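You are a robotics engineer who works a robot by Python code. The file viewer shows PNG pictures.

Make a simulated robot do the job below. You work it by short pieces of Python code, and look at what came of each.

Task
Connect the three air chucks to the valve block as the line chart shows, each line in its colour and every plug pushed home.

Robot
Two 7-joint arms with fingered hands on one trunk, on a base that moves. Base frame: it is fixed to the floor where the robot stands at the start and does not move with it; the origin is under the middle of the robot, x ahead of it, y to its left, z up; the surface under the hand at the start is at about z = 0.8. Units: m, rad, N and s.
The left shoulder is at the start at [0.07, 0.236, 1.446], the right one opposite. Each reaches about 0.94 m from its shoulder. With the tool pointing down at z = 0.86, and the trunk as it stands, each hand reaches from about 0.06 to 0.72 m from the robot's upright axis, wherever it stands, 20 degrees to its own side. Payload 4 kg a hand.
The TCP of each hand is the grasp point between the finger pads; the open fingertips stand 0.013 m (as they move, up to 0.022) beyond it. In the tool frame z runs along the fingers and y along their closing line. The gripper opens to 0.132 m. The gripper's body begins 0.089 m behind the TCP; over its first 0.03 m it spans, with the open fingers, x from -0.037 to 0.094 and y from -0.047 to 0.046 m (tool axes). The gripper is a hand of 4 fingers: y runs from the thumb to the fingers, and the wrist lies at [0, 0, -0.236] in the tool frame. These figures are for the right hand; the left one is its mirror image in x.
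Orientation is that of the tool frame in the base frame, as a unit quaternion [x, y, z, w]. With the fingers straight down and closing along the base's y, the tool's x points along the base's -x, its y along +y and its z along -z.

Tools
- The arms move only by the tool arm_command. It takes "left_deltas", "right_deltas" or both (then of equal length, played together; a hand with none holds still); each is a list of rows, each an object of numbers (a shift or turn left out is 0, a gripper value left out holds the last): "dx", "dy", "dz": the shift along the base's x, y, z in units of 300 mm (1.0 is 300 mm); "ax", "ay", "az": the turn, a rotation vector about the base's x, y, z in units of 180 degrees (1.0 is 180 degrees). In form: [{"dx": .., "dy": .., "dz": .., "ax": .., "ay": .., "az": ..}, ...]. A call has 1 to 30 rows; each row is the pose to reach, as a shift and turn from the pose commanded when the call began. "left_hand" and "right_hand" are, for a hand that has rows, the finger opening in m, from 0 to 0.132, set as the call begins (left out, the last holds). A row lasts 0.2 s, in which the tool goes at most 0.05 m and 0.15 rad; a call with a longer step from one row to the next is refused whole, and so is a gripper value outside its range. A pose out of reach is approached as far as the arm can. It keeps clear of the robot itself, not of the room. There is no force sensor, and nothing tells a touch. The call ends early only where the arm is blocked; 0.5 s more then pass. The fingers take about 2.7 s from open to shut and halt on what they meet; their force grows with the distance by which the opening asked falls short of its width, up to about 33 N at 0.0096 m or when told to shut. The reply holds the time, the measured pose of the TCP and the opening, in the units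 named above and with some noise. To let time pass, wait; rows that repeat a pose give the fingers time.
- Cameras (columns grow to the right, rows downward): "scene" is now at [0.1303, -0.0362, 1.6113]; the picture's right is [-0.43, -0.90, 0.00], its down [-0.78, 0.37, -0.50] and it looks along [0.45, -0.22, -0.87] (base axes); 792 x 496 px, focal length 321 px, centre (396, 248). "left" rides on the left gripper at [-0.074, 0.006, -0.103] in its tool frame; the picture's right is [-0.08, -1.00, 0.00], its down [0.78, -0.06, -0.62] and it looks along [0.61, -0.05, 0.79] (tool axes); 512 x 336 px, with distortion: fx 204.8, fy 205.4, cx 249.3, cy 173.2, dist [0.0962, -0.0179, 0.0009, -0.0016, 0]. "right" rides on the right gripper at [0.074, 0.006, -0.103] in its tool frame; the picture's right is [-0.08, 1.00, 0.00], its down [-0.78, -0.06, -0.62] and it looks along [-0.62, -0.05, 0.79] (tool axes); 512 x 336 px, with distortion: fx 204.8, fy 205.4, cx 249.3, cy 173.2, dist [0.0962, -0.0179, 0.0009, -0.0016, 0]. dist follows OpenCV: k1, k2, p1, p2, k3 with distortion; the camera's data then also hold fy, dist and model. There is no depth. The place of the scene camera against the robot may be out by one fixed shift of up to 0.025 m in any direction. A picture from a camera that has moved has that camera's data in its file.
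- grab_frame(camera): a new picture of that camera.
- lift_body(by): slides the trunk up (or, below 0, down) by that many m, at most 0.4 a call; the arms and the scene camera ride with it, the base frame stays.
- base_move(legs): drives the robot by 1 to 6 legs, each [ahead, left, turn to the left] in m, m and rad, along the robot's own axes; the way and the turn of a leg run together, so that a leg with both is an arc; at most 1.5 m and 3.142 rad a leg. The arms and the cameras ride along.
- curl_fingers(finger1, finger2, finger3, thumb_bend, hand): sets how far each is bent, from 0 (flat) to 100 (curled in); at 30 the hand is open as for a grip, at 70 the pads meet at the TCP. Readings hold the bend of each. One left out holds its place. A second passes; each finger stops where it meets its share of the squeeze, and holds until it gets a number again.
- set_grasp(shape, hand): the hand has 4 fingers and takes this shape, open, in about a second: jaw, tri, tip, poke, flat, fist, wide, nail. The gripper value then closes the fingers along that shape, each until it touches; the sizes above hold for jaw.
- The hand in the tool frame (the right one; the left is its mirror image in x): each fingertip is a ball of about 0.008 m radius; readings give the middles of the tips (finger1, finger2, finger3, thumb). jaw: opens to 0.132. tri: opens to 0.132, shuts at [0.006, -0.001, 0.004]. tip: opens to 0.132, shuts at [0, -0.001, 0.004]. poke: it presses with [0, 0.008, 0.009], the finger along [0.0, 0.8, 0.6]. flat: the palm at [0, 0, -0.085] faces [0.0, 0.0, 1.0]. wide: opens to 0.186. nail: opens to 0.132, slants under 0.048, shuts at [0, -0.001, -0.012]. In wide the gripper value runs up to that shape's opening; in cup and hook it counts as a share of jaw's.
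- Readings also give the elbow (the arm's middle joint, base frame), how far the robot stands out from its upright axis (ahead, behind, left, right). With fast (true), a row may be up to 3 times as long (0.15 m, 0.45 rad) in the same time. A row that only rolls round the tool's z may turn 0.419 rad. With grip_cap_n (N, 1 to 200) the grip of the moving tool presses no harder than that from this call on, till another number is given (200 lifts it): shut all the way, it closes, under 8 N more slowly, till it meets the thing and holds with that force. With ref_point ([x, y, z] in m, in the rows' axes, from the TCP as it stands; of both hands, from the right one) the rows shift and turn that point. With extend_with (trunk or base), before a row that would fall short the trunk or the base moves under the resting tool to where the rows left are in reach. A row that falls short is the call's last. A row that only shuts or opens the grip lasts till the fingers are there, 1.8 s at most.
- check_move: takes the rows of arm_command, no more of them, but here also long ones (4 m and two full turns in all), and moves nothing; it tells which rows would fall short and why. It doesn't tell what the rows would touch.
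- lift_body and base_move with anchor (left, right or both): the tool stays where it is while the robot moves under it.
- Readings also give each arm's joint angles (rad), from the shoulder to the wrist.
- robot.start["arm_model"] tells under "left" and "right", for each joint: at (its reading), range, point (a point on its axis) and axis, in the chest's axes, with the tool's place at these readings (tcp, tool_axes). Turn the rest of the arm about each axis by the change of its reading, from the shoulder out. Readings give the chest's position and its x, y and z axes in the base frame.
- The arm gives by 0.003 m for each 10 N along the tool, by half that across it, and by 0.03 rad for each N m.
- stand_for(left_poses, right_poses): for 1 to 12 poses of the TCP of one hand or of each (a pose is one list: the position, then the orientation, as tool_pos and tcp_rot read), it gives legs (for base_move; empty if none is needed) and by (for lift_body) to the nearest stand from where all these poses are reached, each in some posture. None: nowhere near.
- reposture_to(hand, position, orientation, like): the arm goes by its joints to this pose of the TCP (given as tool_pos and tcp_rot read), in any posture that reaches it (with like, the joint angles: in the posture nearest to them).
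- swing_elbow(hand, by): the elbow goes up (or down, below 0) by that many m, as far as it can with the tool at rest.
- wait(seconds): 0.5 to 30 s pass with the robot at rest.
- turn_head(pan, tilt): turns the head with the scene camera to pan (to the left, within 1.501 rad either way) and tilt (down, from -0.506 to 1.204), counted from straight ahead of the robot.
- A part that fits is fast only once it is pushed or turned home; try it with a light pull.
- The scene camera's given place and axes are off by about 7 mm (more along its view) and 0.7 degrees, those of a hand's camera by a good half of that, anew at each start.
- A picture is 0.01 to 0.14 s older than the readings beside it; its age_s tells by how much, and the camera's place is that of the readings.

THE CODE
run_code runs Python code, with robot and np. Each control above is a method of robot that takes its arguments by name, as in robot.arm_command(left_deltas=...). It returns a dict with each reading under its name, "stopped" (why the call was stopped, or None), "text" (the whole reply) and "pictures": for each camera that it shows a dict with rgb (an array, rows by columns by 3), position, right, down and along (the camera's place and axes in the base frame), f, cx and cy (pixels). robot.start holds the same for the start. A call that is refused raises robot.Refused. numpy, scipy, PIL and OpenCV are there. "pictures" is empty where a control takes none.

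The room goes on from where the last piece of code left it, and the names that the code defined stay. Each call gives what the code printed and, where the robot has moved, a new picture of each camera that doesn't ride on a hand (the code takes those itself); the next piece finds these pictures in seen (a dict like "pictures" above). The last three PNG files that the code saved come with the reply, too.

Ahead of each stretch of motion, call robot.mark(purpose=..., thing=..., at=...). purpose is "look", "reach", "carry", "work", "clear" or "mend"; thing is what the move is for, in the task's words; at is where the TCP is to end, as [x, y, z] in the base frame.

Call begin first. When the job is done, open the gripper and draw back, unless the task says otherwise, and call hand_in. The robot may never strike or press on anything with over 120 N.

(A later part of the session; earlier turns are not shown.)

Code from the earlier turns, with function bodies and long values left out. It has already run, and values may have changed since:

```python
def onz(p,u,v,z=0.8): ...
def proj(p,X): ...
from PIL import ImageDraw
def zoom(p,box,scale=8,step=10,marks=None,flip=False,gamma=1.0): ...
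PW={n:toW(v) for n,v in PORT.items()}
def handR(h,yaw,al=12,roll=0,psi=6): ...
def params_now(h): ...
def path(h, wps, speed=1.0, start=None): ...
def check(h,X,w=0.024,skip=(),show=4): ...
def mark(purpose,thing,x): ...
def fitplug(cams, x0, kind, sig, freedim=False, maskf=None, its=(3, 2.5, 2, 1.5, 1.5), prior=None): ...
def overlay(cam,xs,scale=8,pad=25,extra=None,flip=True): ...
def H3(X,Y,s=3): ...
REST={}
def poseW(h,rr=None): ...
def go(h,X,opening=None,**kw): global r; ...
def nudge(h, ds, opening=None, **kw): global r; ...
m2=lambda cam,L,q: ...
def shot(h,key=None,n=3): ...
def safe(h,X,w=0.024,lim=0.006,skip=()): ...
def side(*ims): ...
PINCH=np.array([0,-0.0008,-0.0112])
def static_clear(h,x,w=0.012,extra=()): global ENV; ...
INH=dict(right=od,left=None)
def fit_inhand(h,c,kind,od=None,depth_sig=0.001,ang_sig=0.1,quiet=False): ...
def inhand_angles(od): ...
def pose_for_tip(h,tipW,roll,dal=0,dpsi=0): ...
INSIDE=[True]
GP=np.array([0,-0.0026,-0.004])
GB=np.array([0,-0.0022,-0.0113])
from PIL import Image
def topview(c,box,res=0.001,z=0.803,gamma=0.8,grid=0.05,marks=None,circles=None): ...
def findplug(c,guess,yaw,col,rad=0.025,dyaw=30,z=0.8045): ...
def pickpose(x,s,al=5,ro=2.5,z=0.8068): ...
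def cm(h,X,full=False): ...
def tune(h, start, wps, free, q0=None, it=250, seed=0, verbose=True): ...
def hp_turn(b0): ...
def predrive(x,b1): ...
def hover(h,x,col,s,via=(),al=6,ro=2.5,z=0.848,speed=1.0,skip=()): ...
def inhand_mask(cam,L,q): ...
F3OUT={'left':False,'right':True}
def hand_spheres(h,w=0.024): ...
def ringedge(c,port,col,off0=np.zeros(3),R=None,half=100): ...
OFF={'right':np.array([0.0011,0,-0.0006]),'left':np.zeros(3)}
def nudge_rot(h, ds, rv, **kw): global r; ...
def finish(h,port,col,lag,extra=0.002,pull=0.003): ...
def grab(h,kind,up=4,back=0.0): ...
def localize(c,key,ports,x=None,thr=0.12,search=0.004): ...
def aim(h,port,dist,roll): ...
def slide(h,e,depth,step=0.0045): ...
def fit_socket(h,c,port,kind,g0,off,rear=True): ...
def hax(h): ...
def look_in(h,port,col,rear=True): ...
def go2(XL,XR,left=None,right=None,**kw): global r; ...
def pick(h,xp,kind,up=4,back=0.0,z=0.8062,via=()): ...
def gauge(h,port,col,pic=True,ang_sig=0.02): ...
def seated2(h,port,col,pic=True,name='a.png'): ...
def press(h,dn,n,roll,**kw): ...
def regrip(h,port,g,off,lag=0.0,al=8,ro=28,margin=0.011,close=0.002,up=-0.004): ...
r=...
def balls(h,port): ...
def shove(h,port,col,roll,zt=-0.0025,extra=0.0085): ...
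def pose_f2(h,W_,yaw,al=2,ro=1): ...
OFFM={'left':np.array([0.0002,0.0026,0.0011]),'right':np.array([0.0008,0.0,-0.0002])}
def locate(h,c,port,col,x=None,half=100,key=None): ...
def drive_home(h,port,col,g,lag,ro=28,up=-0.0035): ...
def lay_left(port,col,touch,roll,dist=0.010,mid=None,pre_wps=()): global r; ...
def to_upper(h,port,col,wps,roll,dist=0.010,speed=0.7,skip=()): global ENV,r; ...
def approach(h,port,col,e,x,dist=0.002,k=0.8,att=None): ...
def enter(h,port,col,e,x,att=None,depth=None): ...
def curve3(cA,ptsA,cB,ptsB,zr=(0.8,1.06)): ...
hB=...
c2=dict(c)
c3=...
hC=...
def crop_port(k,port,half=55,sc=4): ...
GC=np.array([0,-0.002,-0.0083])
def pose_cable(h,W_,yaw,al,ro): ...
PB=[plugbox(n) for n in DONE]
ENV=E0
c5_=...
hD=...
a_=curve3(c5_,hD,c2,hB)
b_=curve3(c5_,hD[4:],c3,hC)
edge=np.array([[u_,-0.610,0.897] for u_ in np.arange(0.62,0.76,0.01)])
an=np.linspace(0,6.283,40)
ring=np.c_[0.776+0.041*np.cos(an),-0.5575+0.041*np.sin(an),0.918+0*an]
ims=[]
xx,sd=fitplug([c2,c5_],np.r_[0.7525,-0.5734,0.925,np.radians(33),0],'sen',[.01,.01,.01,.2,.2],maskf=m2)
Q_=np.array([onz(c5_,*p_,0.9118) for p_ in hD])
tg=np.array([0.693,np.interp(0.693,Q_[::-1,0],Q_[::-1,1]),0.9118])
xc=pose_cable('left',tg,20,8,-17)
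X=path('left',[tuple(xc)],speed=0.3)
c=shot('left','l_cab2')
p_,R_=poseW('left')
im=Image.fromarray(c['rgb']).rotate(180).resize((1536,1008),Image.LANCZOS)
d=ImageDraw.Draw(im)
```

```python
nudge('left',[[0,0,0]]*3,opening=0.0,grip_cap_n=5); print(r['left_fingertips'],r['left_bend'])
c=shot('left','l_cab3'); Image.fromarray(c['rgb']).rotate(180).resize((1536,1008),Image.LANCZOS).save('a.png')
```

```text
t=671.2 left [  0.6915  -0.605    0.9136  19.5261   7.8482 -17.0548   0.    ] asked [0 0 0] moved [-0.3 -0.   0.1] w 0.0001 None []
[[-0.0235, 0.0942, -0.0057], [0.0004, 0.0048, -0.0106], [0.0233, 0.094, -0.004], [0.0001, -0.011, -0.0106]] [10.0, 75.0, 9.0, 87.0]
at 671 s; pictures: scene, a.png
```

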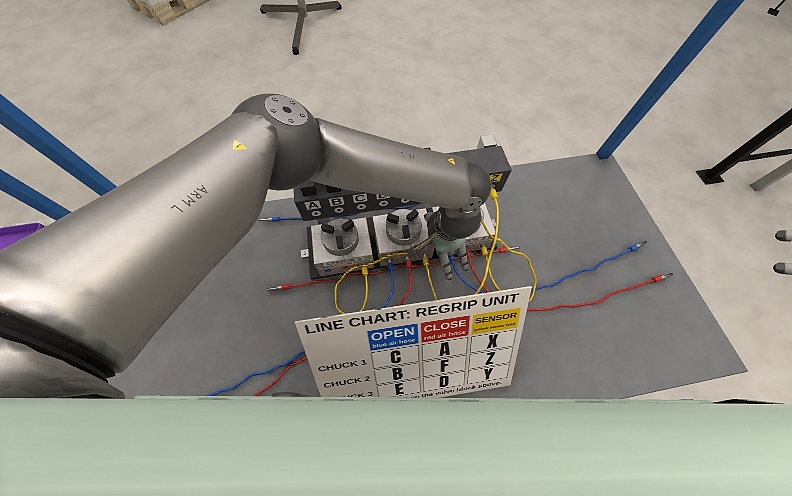

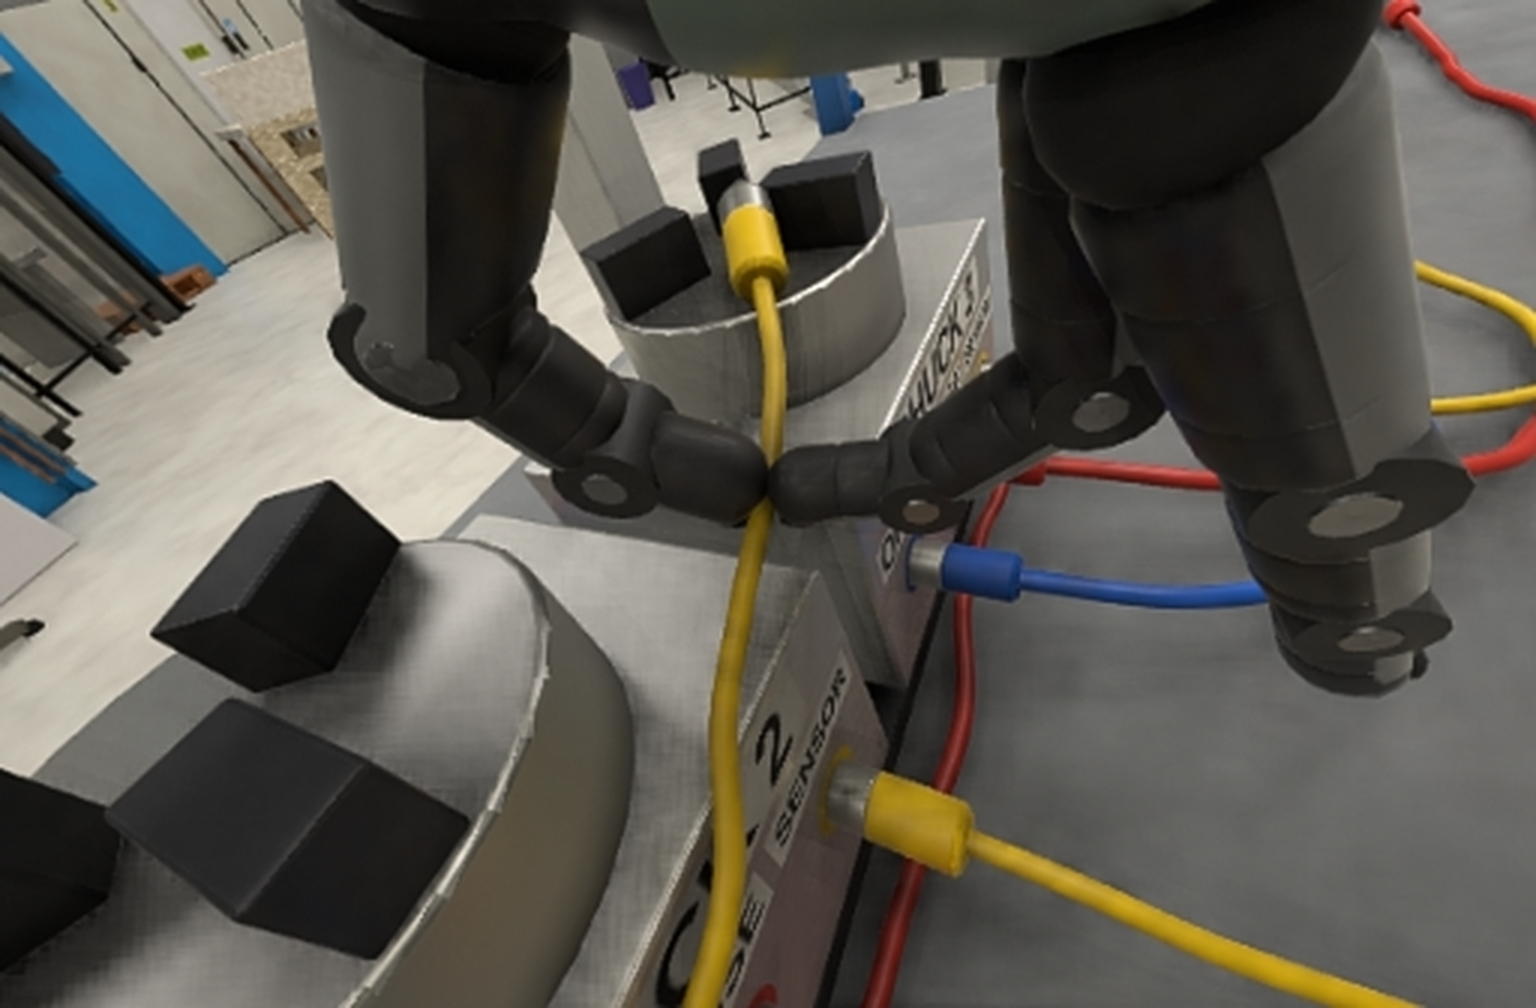

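```python
d_=np.array([0.0045,0.0030,-0.0040])
nudge('left',[[0,0,0],d_*0.3,d_*0.7,d_],opening=0.014)
nudge('left',[[0,0,0]]*2,opening=0.0,grip_cap_n=5); print(r['left_fingertips'],r['left_bend'])
c=shot('left','l_cab4'); Image.fromarray(c['rgb']).rotate(180).resize((1536,1008),Image.LANCZOS).save('a.png')
```

```text
t=673.0 left [  0.6959  -0.6006   0.91    19.6671   7.9226 -16.9809   0.    ] asked [ 4.5  3.  -4. ] moved [ 4.5  4.4 -3.6] w 0.0153 None []
t=674.5 left [  0.696   -0.6007   0.91    19.6566   7.9649 -16.9884   0.    ] asked [0 0 0] moved [ 0.1 -0.1  0.1] w 0.0001 None []
[[-0.0225, 0.098, -0.0078], [0.0002, 0.0079, -0.0099], [0.0226, 0.0938, -0.0051], [0.0002, -0.0109, -0.0116]] [7.0, 74.0, 9.0, 87.0]
at 675 s; pictures: scene, a.png
```

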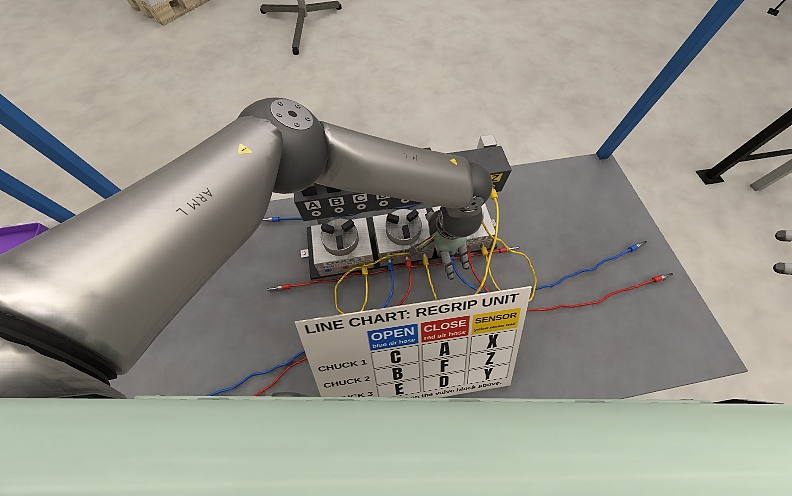

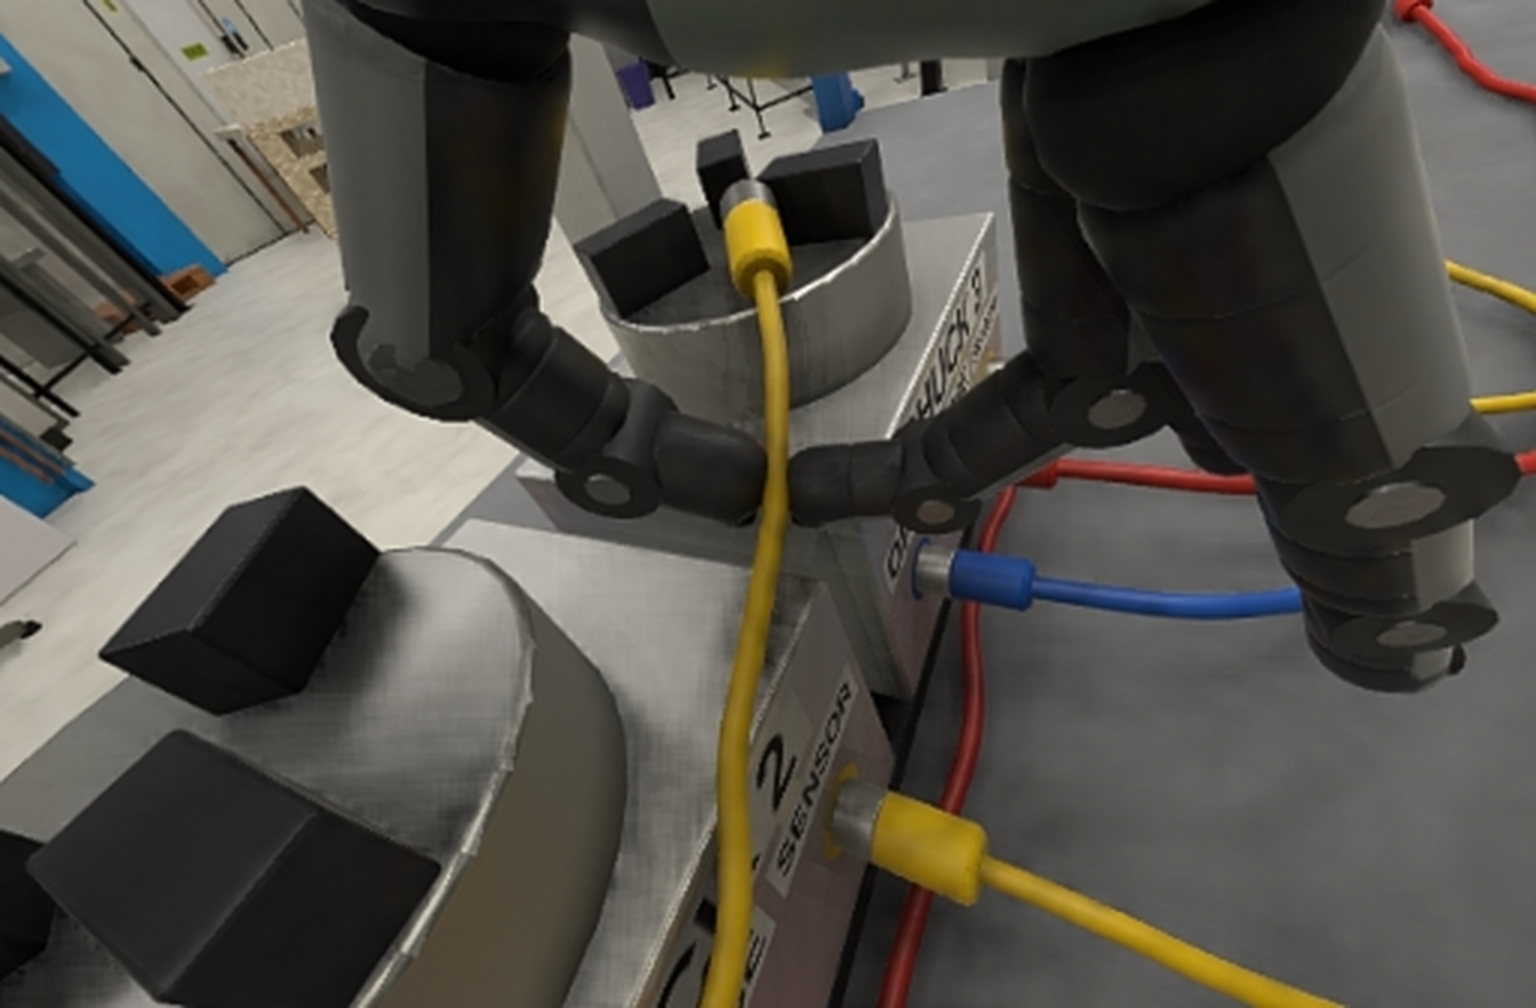

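```python
a=params_now('left')
wl=[(0.675,-0.622,0.935,20,8,-17,0),(0.60,-0.665,0.985,25,8,-10,0),(0.44,-0.675,1.02,45,6,-3,0),(0.28,-0.685,1.01,100,5,0,0),(0.18,-0.68,0.93,155,5,2,0),(0.135,-0.675,0.885,175,5,2.5,0)]
X=path('left',wl,speed=0.65); E0=ENV; ENV=E0+PB; ok=cm('left',X) and safe('left',X,0.004,lim=0.002); check('left',X[3:],0.004); ENV=E0
if ok:
    mark('mend','yellow sensor lead of chuck 1',X[-1]); go('left',X[:len(X)-28] if len(X)>30 else X)
    if len(X)>30: go('left',X[len(X)-28:])
    c=shot('left','l_cab5'); Image.fromarray(c['rgb']).rotate(180).resize((1024,672),Image.LANCZOS).save('a.png'); print(r['left_fingertips'])
```

```text
CM: every row is in reach
rows 38 ikerr 0.0002 q [ 1.17  1.27 -2.04  1.86 -0.77 -0.42  2.16] elb [-0.01 -0.8   1.39] | blocks:f2@0 13, chuck:thumb@0 16, bar:thumb@0 17, jaw:thumb@0 25
rows 35 ikerr 0.0002 q [ 1.17  1.27 -2.03  1.86 -0.78 -0.42  2.16] elb [-0.01 -0.8   1.39] | bar:thumb@0 41, chart:cam@9 42, jaw:thumb@0 49, chuck:thumb@0 59
t=677.8 left [ 0.4685 -0.6718  1.0179 40.2691  6.1146 -3.7537  0.    ] err mm [0.6 1.8 0.1] w 0.0001 elb [ 0.2  -0.63  1.42] q [ 1.53  0.5  -1.99  2.13 -1.2  -0.38  0.91] []
t=684.5 left [  0.1356  -0.6774   0.8844 174.8887   5.0741   2.6696   0.    ] err mm [ 0.6 -2.4 -0.6] w 0.0001 elb [-0.02 -0.8   1.39] q [ 1.21  1.27 -2.09  1.88 -0.77 -0.44  2.17] []
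[[-0.0228, 0.0834, 0.0017], [0.0002, 0.0079, -0.0099], [0.0234, 0.089, -0.0011], [0.0002, -0.0109, -0.0116]]
at 685 s; pictures: scene, a.png
```

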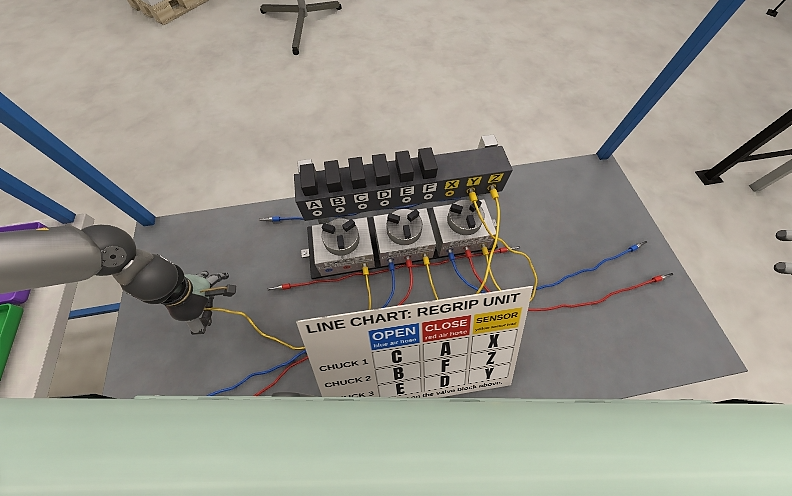

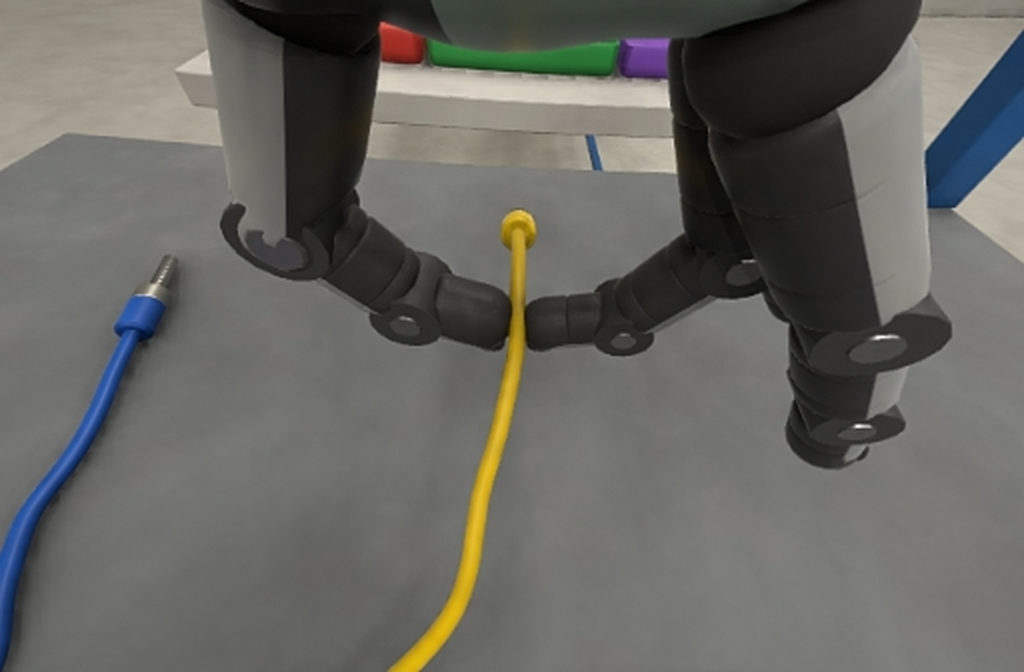

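```python
X=path('left',[(0.125,-0.675,0.829,177,4,2,0)],speed=0.4)
if safe('left',X,0.004,lim=0.003):
    go('left',X); a=params_now('left')
    X=np.vstack([[a]*2,path('left',[(0.105,-0.675,0.852,177,6,2.5,0)],speed=0.4)]); go('left',X,opening=0.024,grip_cap_n=200)
    c=shot('left','l_cab6'); side(Image.fromarray(c['rgb']).rotate(180),topview(c,(-0.07,0.2,-0.8,-0.55),0.0006)).save('a.png'); print(r['left_fingertips'])
```

```text
rows 5 ikerr 0.0002 q [ 1.09  1.16 -2.12  1.68 -0.61 -0.35  2.15] elb [ 0.   -0.78  1.36] | table:f1@4 14, blocks:cam@3 170, plate:cam@4 180, chart:cam@0 194
t=686.1 left [  0.1252  -0.6765   0.8305 177.135    4.1963   1.6186   0.    ] err mm [ 0.2 -1.5  1.5] w 0.0001 elb [ 0.   -0.77  1.36] q [ 1.14  1.17 -2.16  1.71 -0.62 -0.35  2.17] []
t=688.3 left [  0.1062  -0.673    0.8526 176.9253   5.8716   2.5261   0.    ] err mm [1.2 2.  0.6] w 0.0244 elb [-0.01 -0.79  1.38] q [ 1.18  1.24 -2.15  1.76 -0.66 -0.38  2.14] []
[[-0.0232, 0.1032, -0.0116], [0.0007, 0.02, -0.0112], [0.0233, 0.1024, -0.0117], [0.0003, -0.0222, -0.0115]]
at 688 s; pictures: scene, a.png
```

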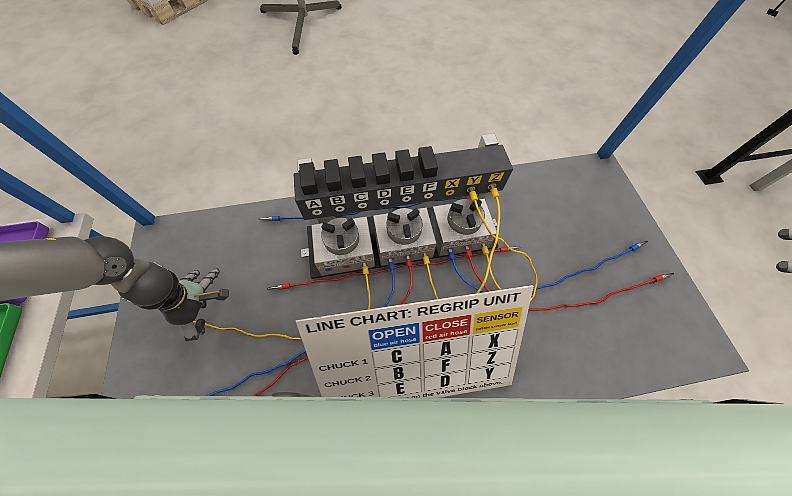

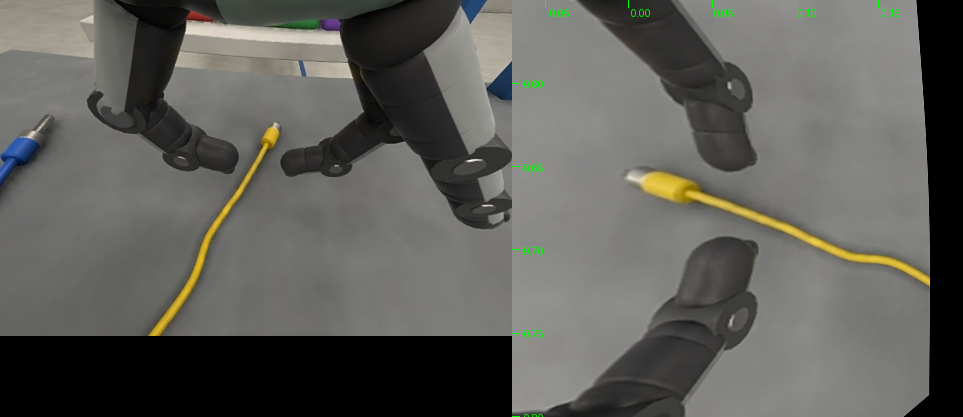

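```python
x=findplug(c,np.array([0.037,-0.664]),160,'y',0.012,15)
mark('reach','yellow sensor lead of chuck 1',pickpose(x,0.0095))
x,xp=hover('left',x,'y',0.0095,z=0.838,speed=0.7)
```

```text
plug [ 0.0369 -0.6654  0.8043] yaw 162.4 | coarse [ 0.034 -0.664] 165 score 10.3 sd [0.7  0.22]
CM: every row is in reach
rows 4 ikerr 0.0002 q [ 1.17  1.29 -2.21  1.58 -0.52 -0.22  1.72] elb [-0.02 -0.81  1.38] | table:thumb@3 31, blocks:cam@0 203, bench2:box@3 208, plate:cam@0 215
t=689.6 left [  0.0274  -0.6612   0.8366 162.5777   5.9239   2.612    0.    ] err mm [-0.4  1.3 -1.4] w 0.0244 elb [-0.02 -0.81  1.38] q [ 1.14  1.31 -2.18  1.58 -0.52 -0.22  1.7 ] []
plug [ 0.0395 -0.6645  0.8041] yaw 161.9 | coarse [ 0.0384 -0.6639] 162 score 12.3 sd [0.4  0.18]
pick [  0.0304  -0.6615   0.8068 161.8749   6.       2.5      0.    ] now [  0.0274  -0.6612   0.8366 162.5777   5.9239   2.612    0.    ]
at 690 s; pictures: scene, a.png
```

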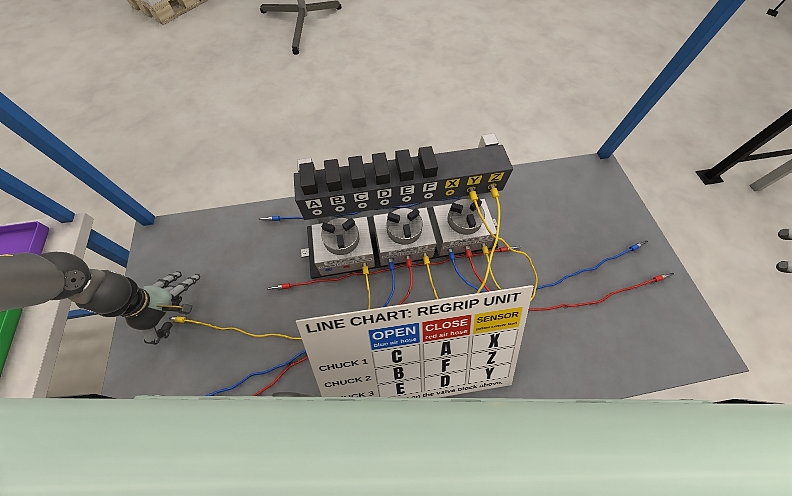

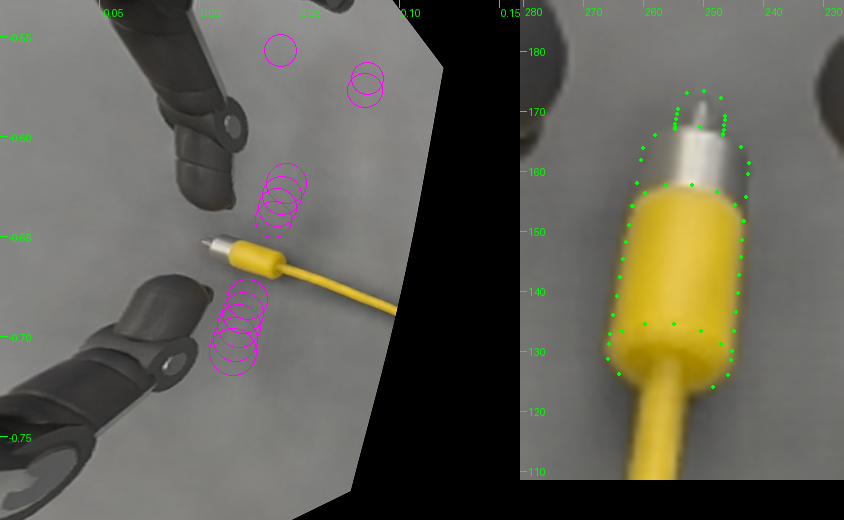

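```python
ok=pick('left',xp,'sen',back=0.012); print(ok,INH['left'],inhand_angles(INH['left']))
```

```text
CM: every row is in reach
rows 3 ikerr 0.0001 q [ 1.07  1.21 -2.19  1.48 -0.45 -0.2   1.72] elb [-0.01 -0.79  1.36] | bench2:box@0 209, upL:f3@0 220, plate:cam@2 252, blocks:cam@2 262
t=690.7 left [  0.0288  -0.6635   0.8089 161.8068   6.3624   2.2688   0.    ] err mm [-1.7 -1.9  2.7] w 0.025 elb [-0.01 -0.79  1.36] q [ 1.07  1.23 -2.18  1.49 -0.46 -0.21  1.71] []
t=692.6 left [  0.0304  -0.6612   0.808  161.8335   6.253    2.84     0.    ] asked [0 0 0] moved [ 1.7  2.3 -0.9] w 0.0089 None []
t=693.8 left [  0.0428  -0.6677   0.8398 161.729    6.262    2.2233   0.    ] asked [11.4 -3.7 32. ] moved [12.4 -6.5 31.8] w 0.0069 None []
in hand: s 0.0051 at [ 0.     -0.002  -0.0036] alpha 9.2 psi 0.2 | yaw,pitch [161.8  -2.9]
[[-0.0236, 0.0921, -0.0031], [-0.0006, 0.0096, -0.0106], [0.0234, 0.082, 0.0024], [-0.0002, -0.0159, -0.0124]] [12.0, 73.0, 23.0, 56.0]
True (array([-0.0051, -0.0025, -0.0036]), array([1., 0., 0.])) (np.float64(0.0), np.float64(-0.0))
at 694 s; pictures: scene, a.png
```

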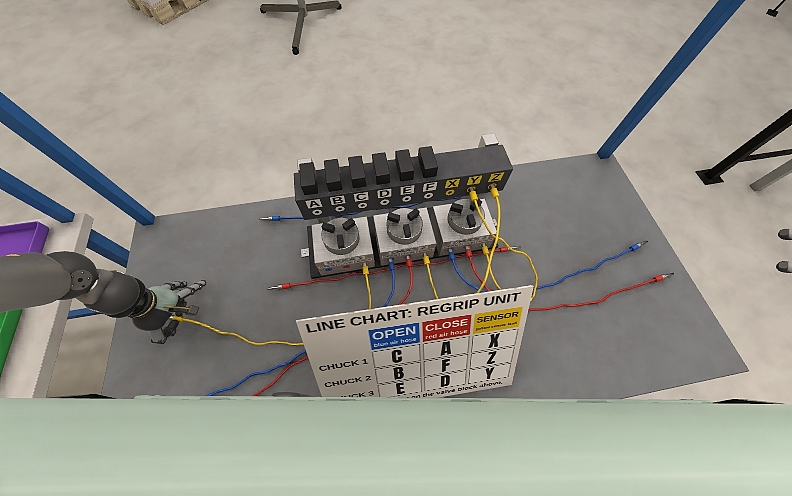

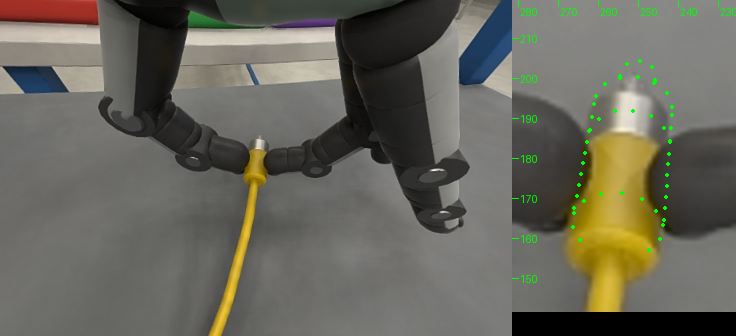

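```python
c=shot('left','l_in'); ims=[]
for s0 in(0.007,0.009):
    x,od=fit_inhand('left',c,'sen',od=(np.array([-s0,-0.0025,-0.0036]),np.array([1.,0,0])),depth_sig=0.0005); ims.append(overlay(c,[x],6,15))
side(*ims).save('a.png'); print(od)
F3OUT['left']=True; INSIDE[0]=True
for s0 in(0.006,0.009):
  for al,ro in[(3.5,35),(8,35),(12,35),(16,35),(12,28),(12,40)]:
    R=handR('left',90,al,ro,3); g_=PW['X']+[0,-(0.029-s0)-0.002,0]; xx=np.r_[g_-R@GP+R@PINCH,90,al,ro,3]
    print(s0,al,ro,static_clear('left',xx,0.008,PB))
F3OUT['left']=False; INSIDE[0]=False
```

```text
in hand: s 0.0104 at [ 0.     -0.0025 -0.0033] alpha 4.9 psi 0.1 | yaw,pitch [161.9   1.3]
in hand: s 0.0104 at [ 0.     -0.0025 -0.0034] alpha 4.9 psi 0.1 | yaw,pitch [161.9   1.3]
(array([-0.0104, -0.0025, -0.0043]), array([ 0.9963, -0.0018,  0.0861]))
0.006 3.5 35 bar:palm 3, solenoids:palm 6, plugY:f2 20, plugZ:f1 46, postR:f3 55
0.006 8 35 bar:f3 6, solenoids:palm 14, plugY:f2 20, plugZ:f1 44, postR:f3 56
0.006 12 35 bar:f3 7, plugY:f2 20, solenoids:palm 21, plugZ:f1 43, postR:f3 57
0.006 16 35 bar:f3 9, plugY:f2 20, solenoids:palm 28, plugZ:f1 41, postR:f3 58
0.006 12 28 bar:f3 1, plugY:f2 16, solenoids:palm 23, plugZ:f1 33, postR:f3 56
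0.006 12 40 bar:f3 13, solenoids:palm 20, plugY:f2 23, plugZ:f1 50, postR:f3 59
0.009 3.5 35 bar:palm 1, solenoids:palm 3, plugY:f2 20, plugZ:f1 45, postR:f3 52
0.009 8 35 bar:f3 4, solenoids:palm 11, plugY:f2 20, plugZ:f1 43, postR:f3 53
0.009 12 35 bar:f3 6, solenoids:palm 18, plugY:f2 20, plugZ:f1 42, postR:f3 54
0.009 16 35 bar:f3 7, plugY:f2 20, solenoids:palm 25, plugZ:f1 40, postR:f3 55
0.009 12 28 bar:f3 -2, plugY:f2 16, solenoids:palm 20, plugZ:f1 32, postR:f3 53
0.009 12 40 bar:palm 11, solenoids:palm 17, plugY:f2 23, plugZ:f1 49, postR:f3 56
at 694 s; pictures: a.png
```

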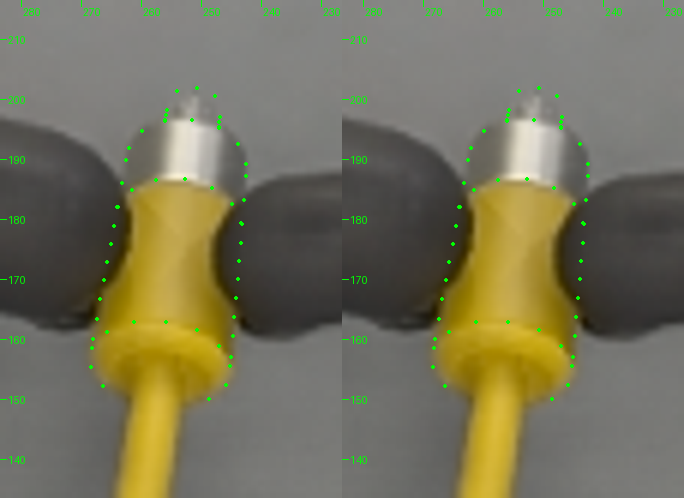

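```python
INH['left']=(np.array([-0.0104,-0.0025,-0.0039]),np.array([0.9994,0,0.035]))
xs=params_now('left'); pre=pose_for_tip('left',PW['X']+[0,-0.012,0],35); print(np.round(pre,4))
wps=[(0.14,-0.67,1.00,140,12,3,0),(0.38,-0.645,1.24,105,28,8,0),(0.62,-0.635,1.29,80,30,18,0),(0.78,-0.635,1.22,72,22,28,0),(0.745,-0.635,1.11,82,8,33,0),tuple(pre+[-0.004,-0.012,0.012,0,0,-1,0]),tuple(pre)]
W3=tune('left',xs,wps,[(15,8,8),(15,10,10),(12,10,10),(12,8,10),(6,5,4),(0,0,0),(0,0,0)],it=100)
X=path('left',W3,speed=0.8); E0=ENV; ENV=E0+PB; cm('left',X); check('left',X,0.008,show=6); ENV=E0
```

```text
[ 0.709  -0.6008  1.0409 90.      2.0057 35.      0.    ]
cost 0.81 its 99
[[153, 13, 7], [101, 18, -2], [78, 25, 23], [77, 18, 31], [82, 8, 34], [90, 2, 34], [90, 2, 35]]
CM: left hand would fall short: row 11, 12 (row 11: joint 4, 5 at its end (1 is at the shoulder); short by 0.035 m and 0.105 rad; another posture of the arm reaches the last pose; with extend_wi
rows 34 ikerr 0.0143 q [ 1.51  0.27 -2.01  1.64 -0.51 -0.1   1.52] elb [ 0.28 -0.63  1.41] | bar:f3@33 8, solenoids:palm@33 18, plugY:f2@33 22, plugZ:f3@33 36, table:plug@0 46, postR:f3@33 66
at 694 s; pictures: scene
```

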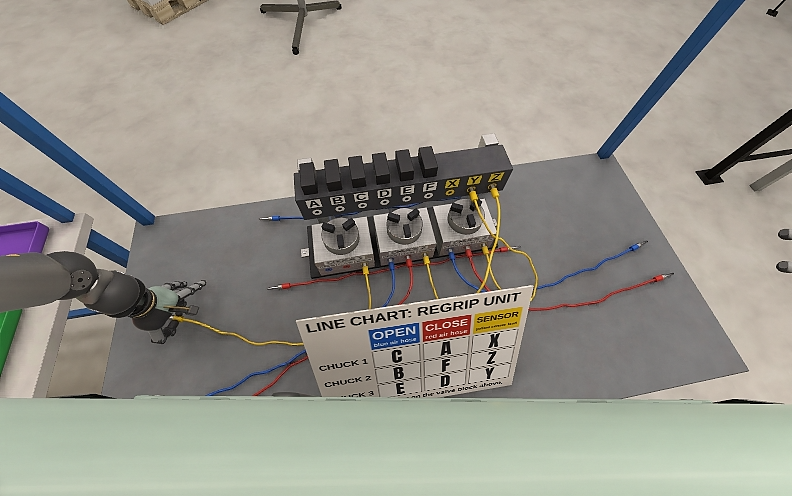

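```python
wps=[(0.14,-0.67,0.97,145,10,3,0),(0.36,-0.635,1.13,108,16,6,0),(0.58,-0.62,1.235,82,26,20,0),(0.765,-0.625,1.215,72,22,32,0),(0.75,-0.635,1.11,82,8,34,0),tuple(pre+[0.0,-0.012,0.012,0,0,-1,0]),tuple(pre)]
W3=tune('left',xs,wps,[(15,8,8),(15,10,10),(12,10,10),(12,8,10),(6,5,4),(0,0,0),(0,0,0)],it=100)
X=path('left',W3,speed=0.8); E0=ENV; ENV=E0+PB; ok=cm('left',X); check('left',X,0.008,show=6); ENV=E0
```

```text
cost 0.09 its 99
[[144, 12, 5], [108, 13, 2], [83, 26, 19], [72, 23, 36], [81, 9, 34], [90, 2, 34], [90, 2, 35]]
CM: every row is in reach
rows 32 ikerr 0.0 q [ 1.35  0.32 -1.78  1.63 -0.68 -0.17  1.38] elb [ 0.27 -0.63  1.37] | bar:f3@31 8, solenoids:palm@31 18, plugY:f2@31 22, plugZ:f3@31 36, table:plug@0 45, postR:f3@31 66
at 694 s; pictures: scene
```

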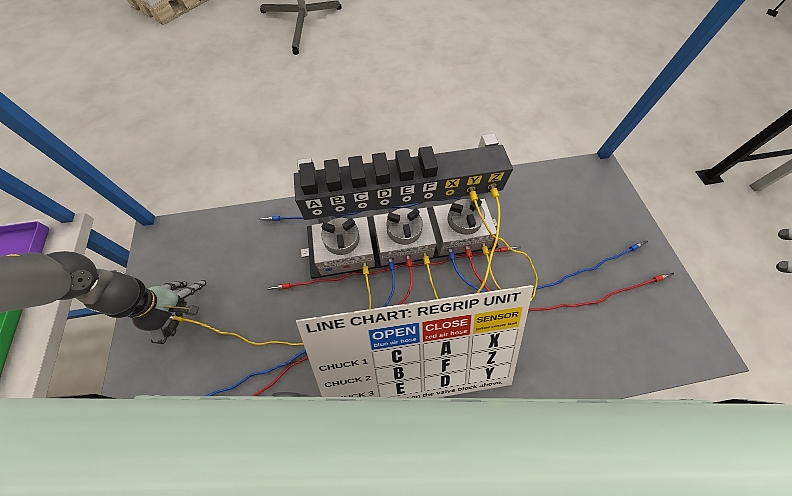

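```python
mark('carry','yellow sensor lead of chuck 1 to port X',pre)
X=path('left',W3[:4],speed=0.8); go('left',X,opening=0.0,grip_cap_n=15)
c=shot('left','l_arc'); Image.fromarray(c['rgb']).rotate(180).resize((1024,672),Image.LANCZOS).save('a.png'); print(r['left_fingertips'])
p=robot.grab_frame(camera='scene'); Image.fromarray(p['pictures']['scene']['rgb'][120:400,240:600]).resize((1080,840),Image.LANCZOS).save('b.png')
```

```text
t=699.5 left [ 0.7637 -0.6235  1.2135 72.1743 22.9881 36.6282  0.    ] err mm [-1.3  1.5 -1.5] w 0.0053 elb [ 0.3  -0.62  1.5 ] q [ 1.74  0.23 -1.77  1.89 -0.74 -0.3   1.6 ] []
[[-0.0225, 0.0816, 0.003], [-0.0006, 0.0096, -0.0106], [0.0231, 0.0784, 0.0041], [0.0001, -0.0149, -0.0117]]
at 700 s; pictures: scene, a.png, b.png
```

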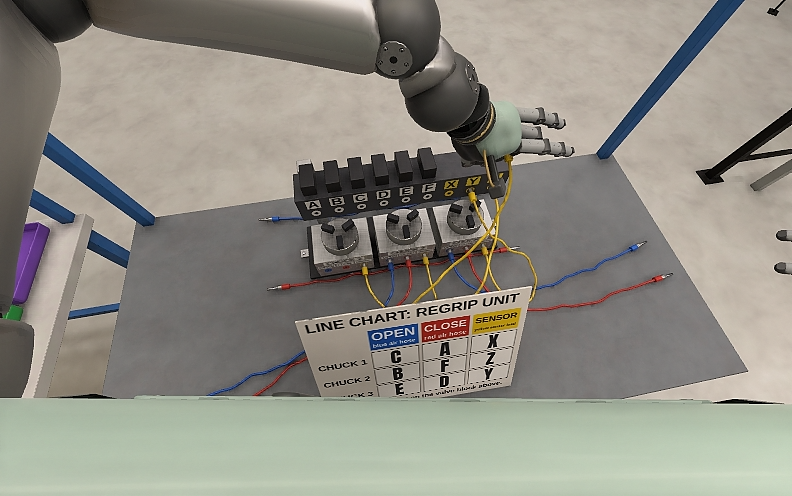

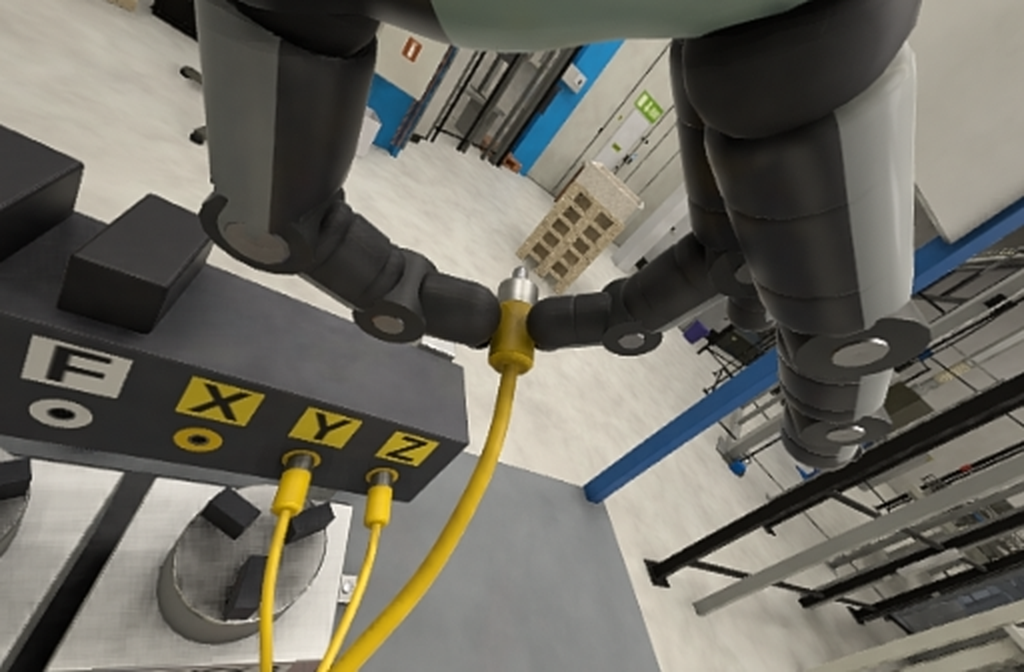

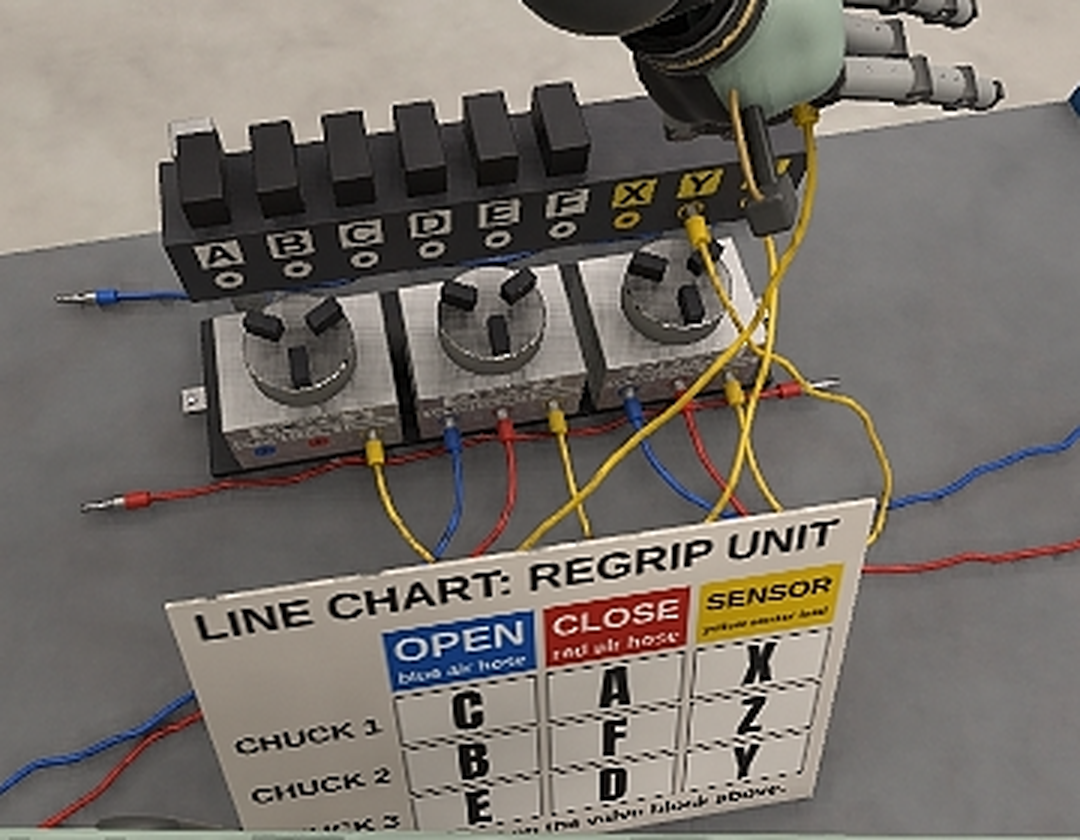

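```python
ims=[]
for a0 in(0,-0.15,-0.3):
    x,od=fit_inhand('left',c,'sen',od=(np.array([-0.0104*np.cos(a0),-0.0025,-0.0036-0.0104*np.sin(a0)]),np.array([np.cos(a0),0,np.sin(a0)])),depth_sig=0.0005,ang_sig=0.5); ims.append(overlay(c,[x],6,15))
side(*ims).save('a.png')
```

```text
in hand: s 0.0114 at [ 0.     -0.0022 -0.0035] alpha 0.8 psi 0.4 | yaw,pitch [86.2 17.4]
in hand: s 0.0113 at [ 0.     -0.0022 -0.0034] alpha 0.6 psi 0.4 | yaw,pitch [86.3 17.5]
in hand: s 0.0106 at [ 0.     -0.0014 -0.0036] alpha -12.8 psi -5.5 | yaw,pitch [90.7 31.6]
at 700 s; pictures: a.png
```

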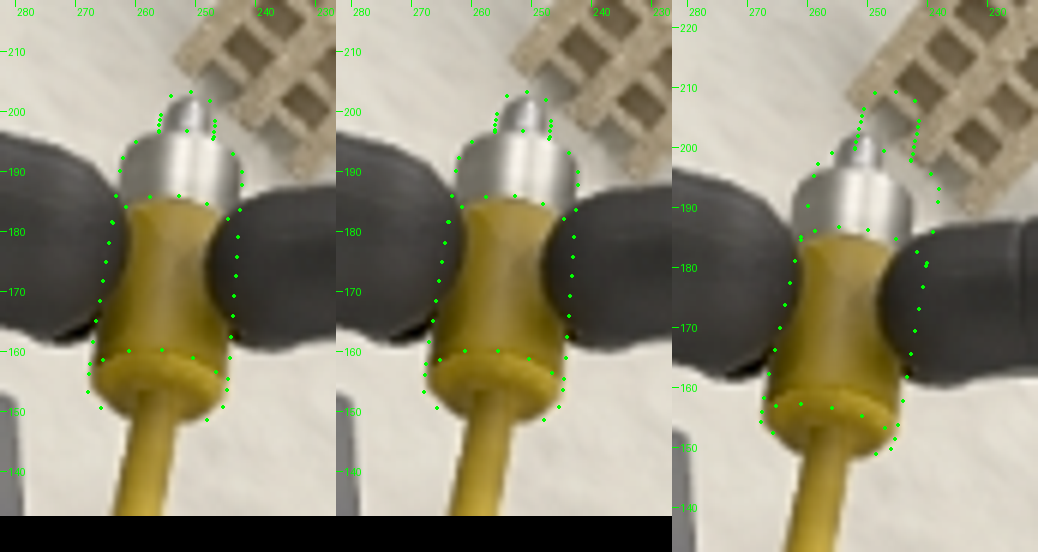

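```python
x,od=fit_inhand('left',c,'sen',od=(np.array([-0.0112,-0.0023,-0.0036]),np.array([1.,0,0.01])),depth_sig=0.0005,ang_sig=0.1); INH['left']=od
pre=pose_for_tip('left',PW['X']+[0,-0.010,0]-OFFM['left'],36,dal=3); print(np.round(pre,4),OFFM['left'])
X=path('left',[(0.755,-0.635,1.115,81,10,35,0),tuple(pre+[0.004,-0.012,0.014,0,0,-1,0]),tuple(pre)],speed=0.7)
E0=ENV; ENV=E0+PB; ok=cm('left',X) and safe('left',X,0.008,lim=0.002); ENV=E0
if ok:
    go('left',X); r=robot.curl_fingers(finger3=0,hand='left'); REST.clear(); F3OUT['left']=True; print(r['left_fingertips'])
    OFF['left']=OFFM['left'].copy(); e,off,x,c=gauge('left','X','y')
```

```text
in hand: s 0.0114 at [ 0.     -0.0022 -0.0035] alpha 0.8 psi 0.4 | yaw,pitch [86.2 17.4]
[ 0.7088 -0.6012  1.0403 90.      3.8029 36.      0.3846] [-0.0002  0.0031  0.0004]
CM: every row is in reach
rows 8 ikerr 0.0 q [ 1.44  0.31 -1.93  1.67 -0.54 -0.18  1.45] elb [ 0.27 -0.63  1.39] | bar:f3@7 9, solenoids:box@7 20, plugY:f2@7 23, plugZ:f3@7 35
t=701.9 left [ 0.7097 -0.6014  1.0392 89.6086  4.0304 35.8688  0.3846] err mm [ 0.8 -0.2 -1.1] w 0.0053 elb [ 0.27 -0.63  1.4 ] q [ 1.45  0.31 -1.92  1.69 -0.56 -0.19  1.45] []
[[-0.0225, 0.0816, 0.003], [-0.0006, 0.0096, -0.0106], [0.023, 0.1007, -0.0112], [-0.0003, -0.0148, -0.0131]]
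in hand: s 0.0114 at [ 0.     -0.0021 -0.0034] alpha 0.1 psi 1.2 | yaw,pitch [92.6  2.7]
rings ['F', 'X'] off [0.  2.7 0. ] sd [0.1 0.4 0.3] res 0.1
l197 tip-port mm [ -0.7 -10.8   1.5]
at 705 s; pictures: scene, a.png
```

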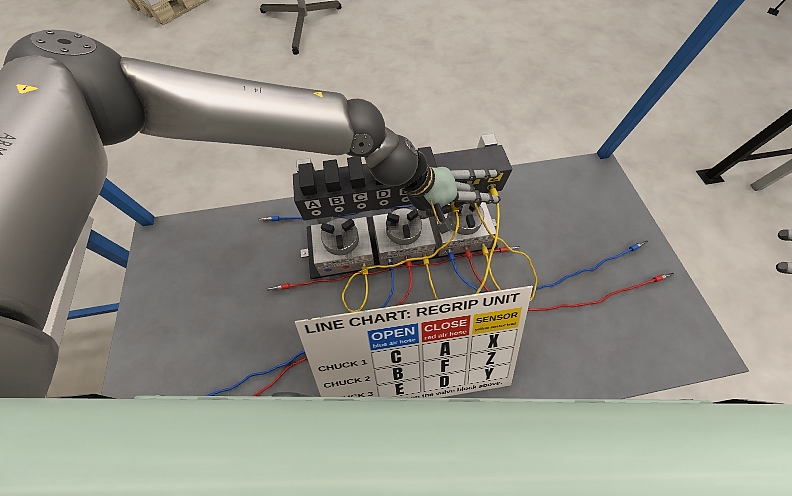

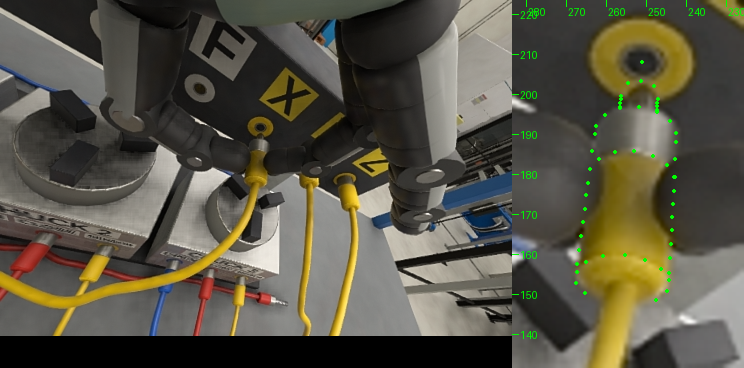

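```python
mark('work','yellow plug into port X',np.r_[PW['X']+[0,-0.02,0]])
e,off,x,c=approach('left','X','y',e,x,att=(4.0,36,1.0)); print(e)
if np.hypot(e[0],e[2])<0.0015 and -0.005<e[1]<0.0005:
    lag=slide('left',e*[0.8,1,0.8],0.0055,0.003); g,off,c=seated2('left','X','y',name='b.png'); print('lag',lag, static_clear('left',params_now('left')+np.r_[OFF['left'],0,0,0,0],0.008,PB))
```

```text
t=706.2 [ 0.71   -0.5919  1.0381 89.2782  4.3569 36.2244  0.3846] asked [ 0.6  8.8 -1.7] moved [ 0.9  9.5 -2.8] None
in hand: s 0.0118 at [ 0.     -0.0024 -0.0036] alpha 0.2 psi 2.4 | yaw,pitch [93.4  2.2]
rings ['F', 'X'] off [-0.8  2.4  0.4] sd [0.1 0.4 0.3] res 0.4
l198 tip-port mm [-1.3 -1.8 -1.2]
[-0.0013 -0.0018 -0.0012]
at 706 s; pictures: scene, a.png
```

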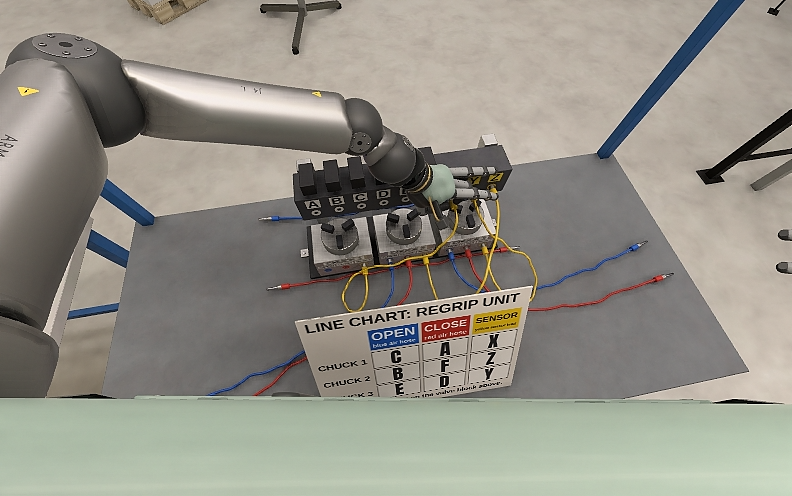

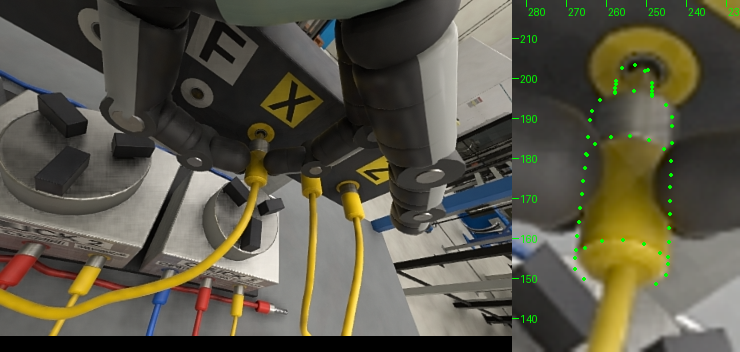

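```python
lag=slide('left',e*[0.8,1,0.8],0.005,0.003); g,off,c=seated2('left','X','y',name='a.png'); print('lag',lag, static_clear('left',params_now('left')+np.r_[OFF['left'],0,0,0,0],0.008,PB))
```

```text
t=707.6 left [ 0.7094 -0.5893  1.0375 89.3248  4.2444 36.0917  0.3846] asked [1.1 6.8 1. ] moved [-0.6  2.6 -0.6] w 0.0853 None []
rings ['X'] off [0.3 3.6 1.7] sd [0.5 1.  0.8] res 0.2
l199 X gap mm 10.6 q 0.49 | G [  0.5 -25.3  -1.4] balls [ -3.5 -25.8   4.8]
lag 0.004271024750872854 bar:f3 2, solenoids:palm 6, plugY:f2 20, plugZ:f1 36, postR:f3 52
at 708 s; pictures: scene, a.png
```

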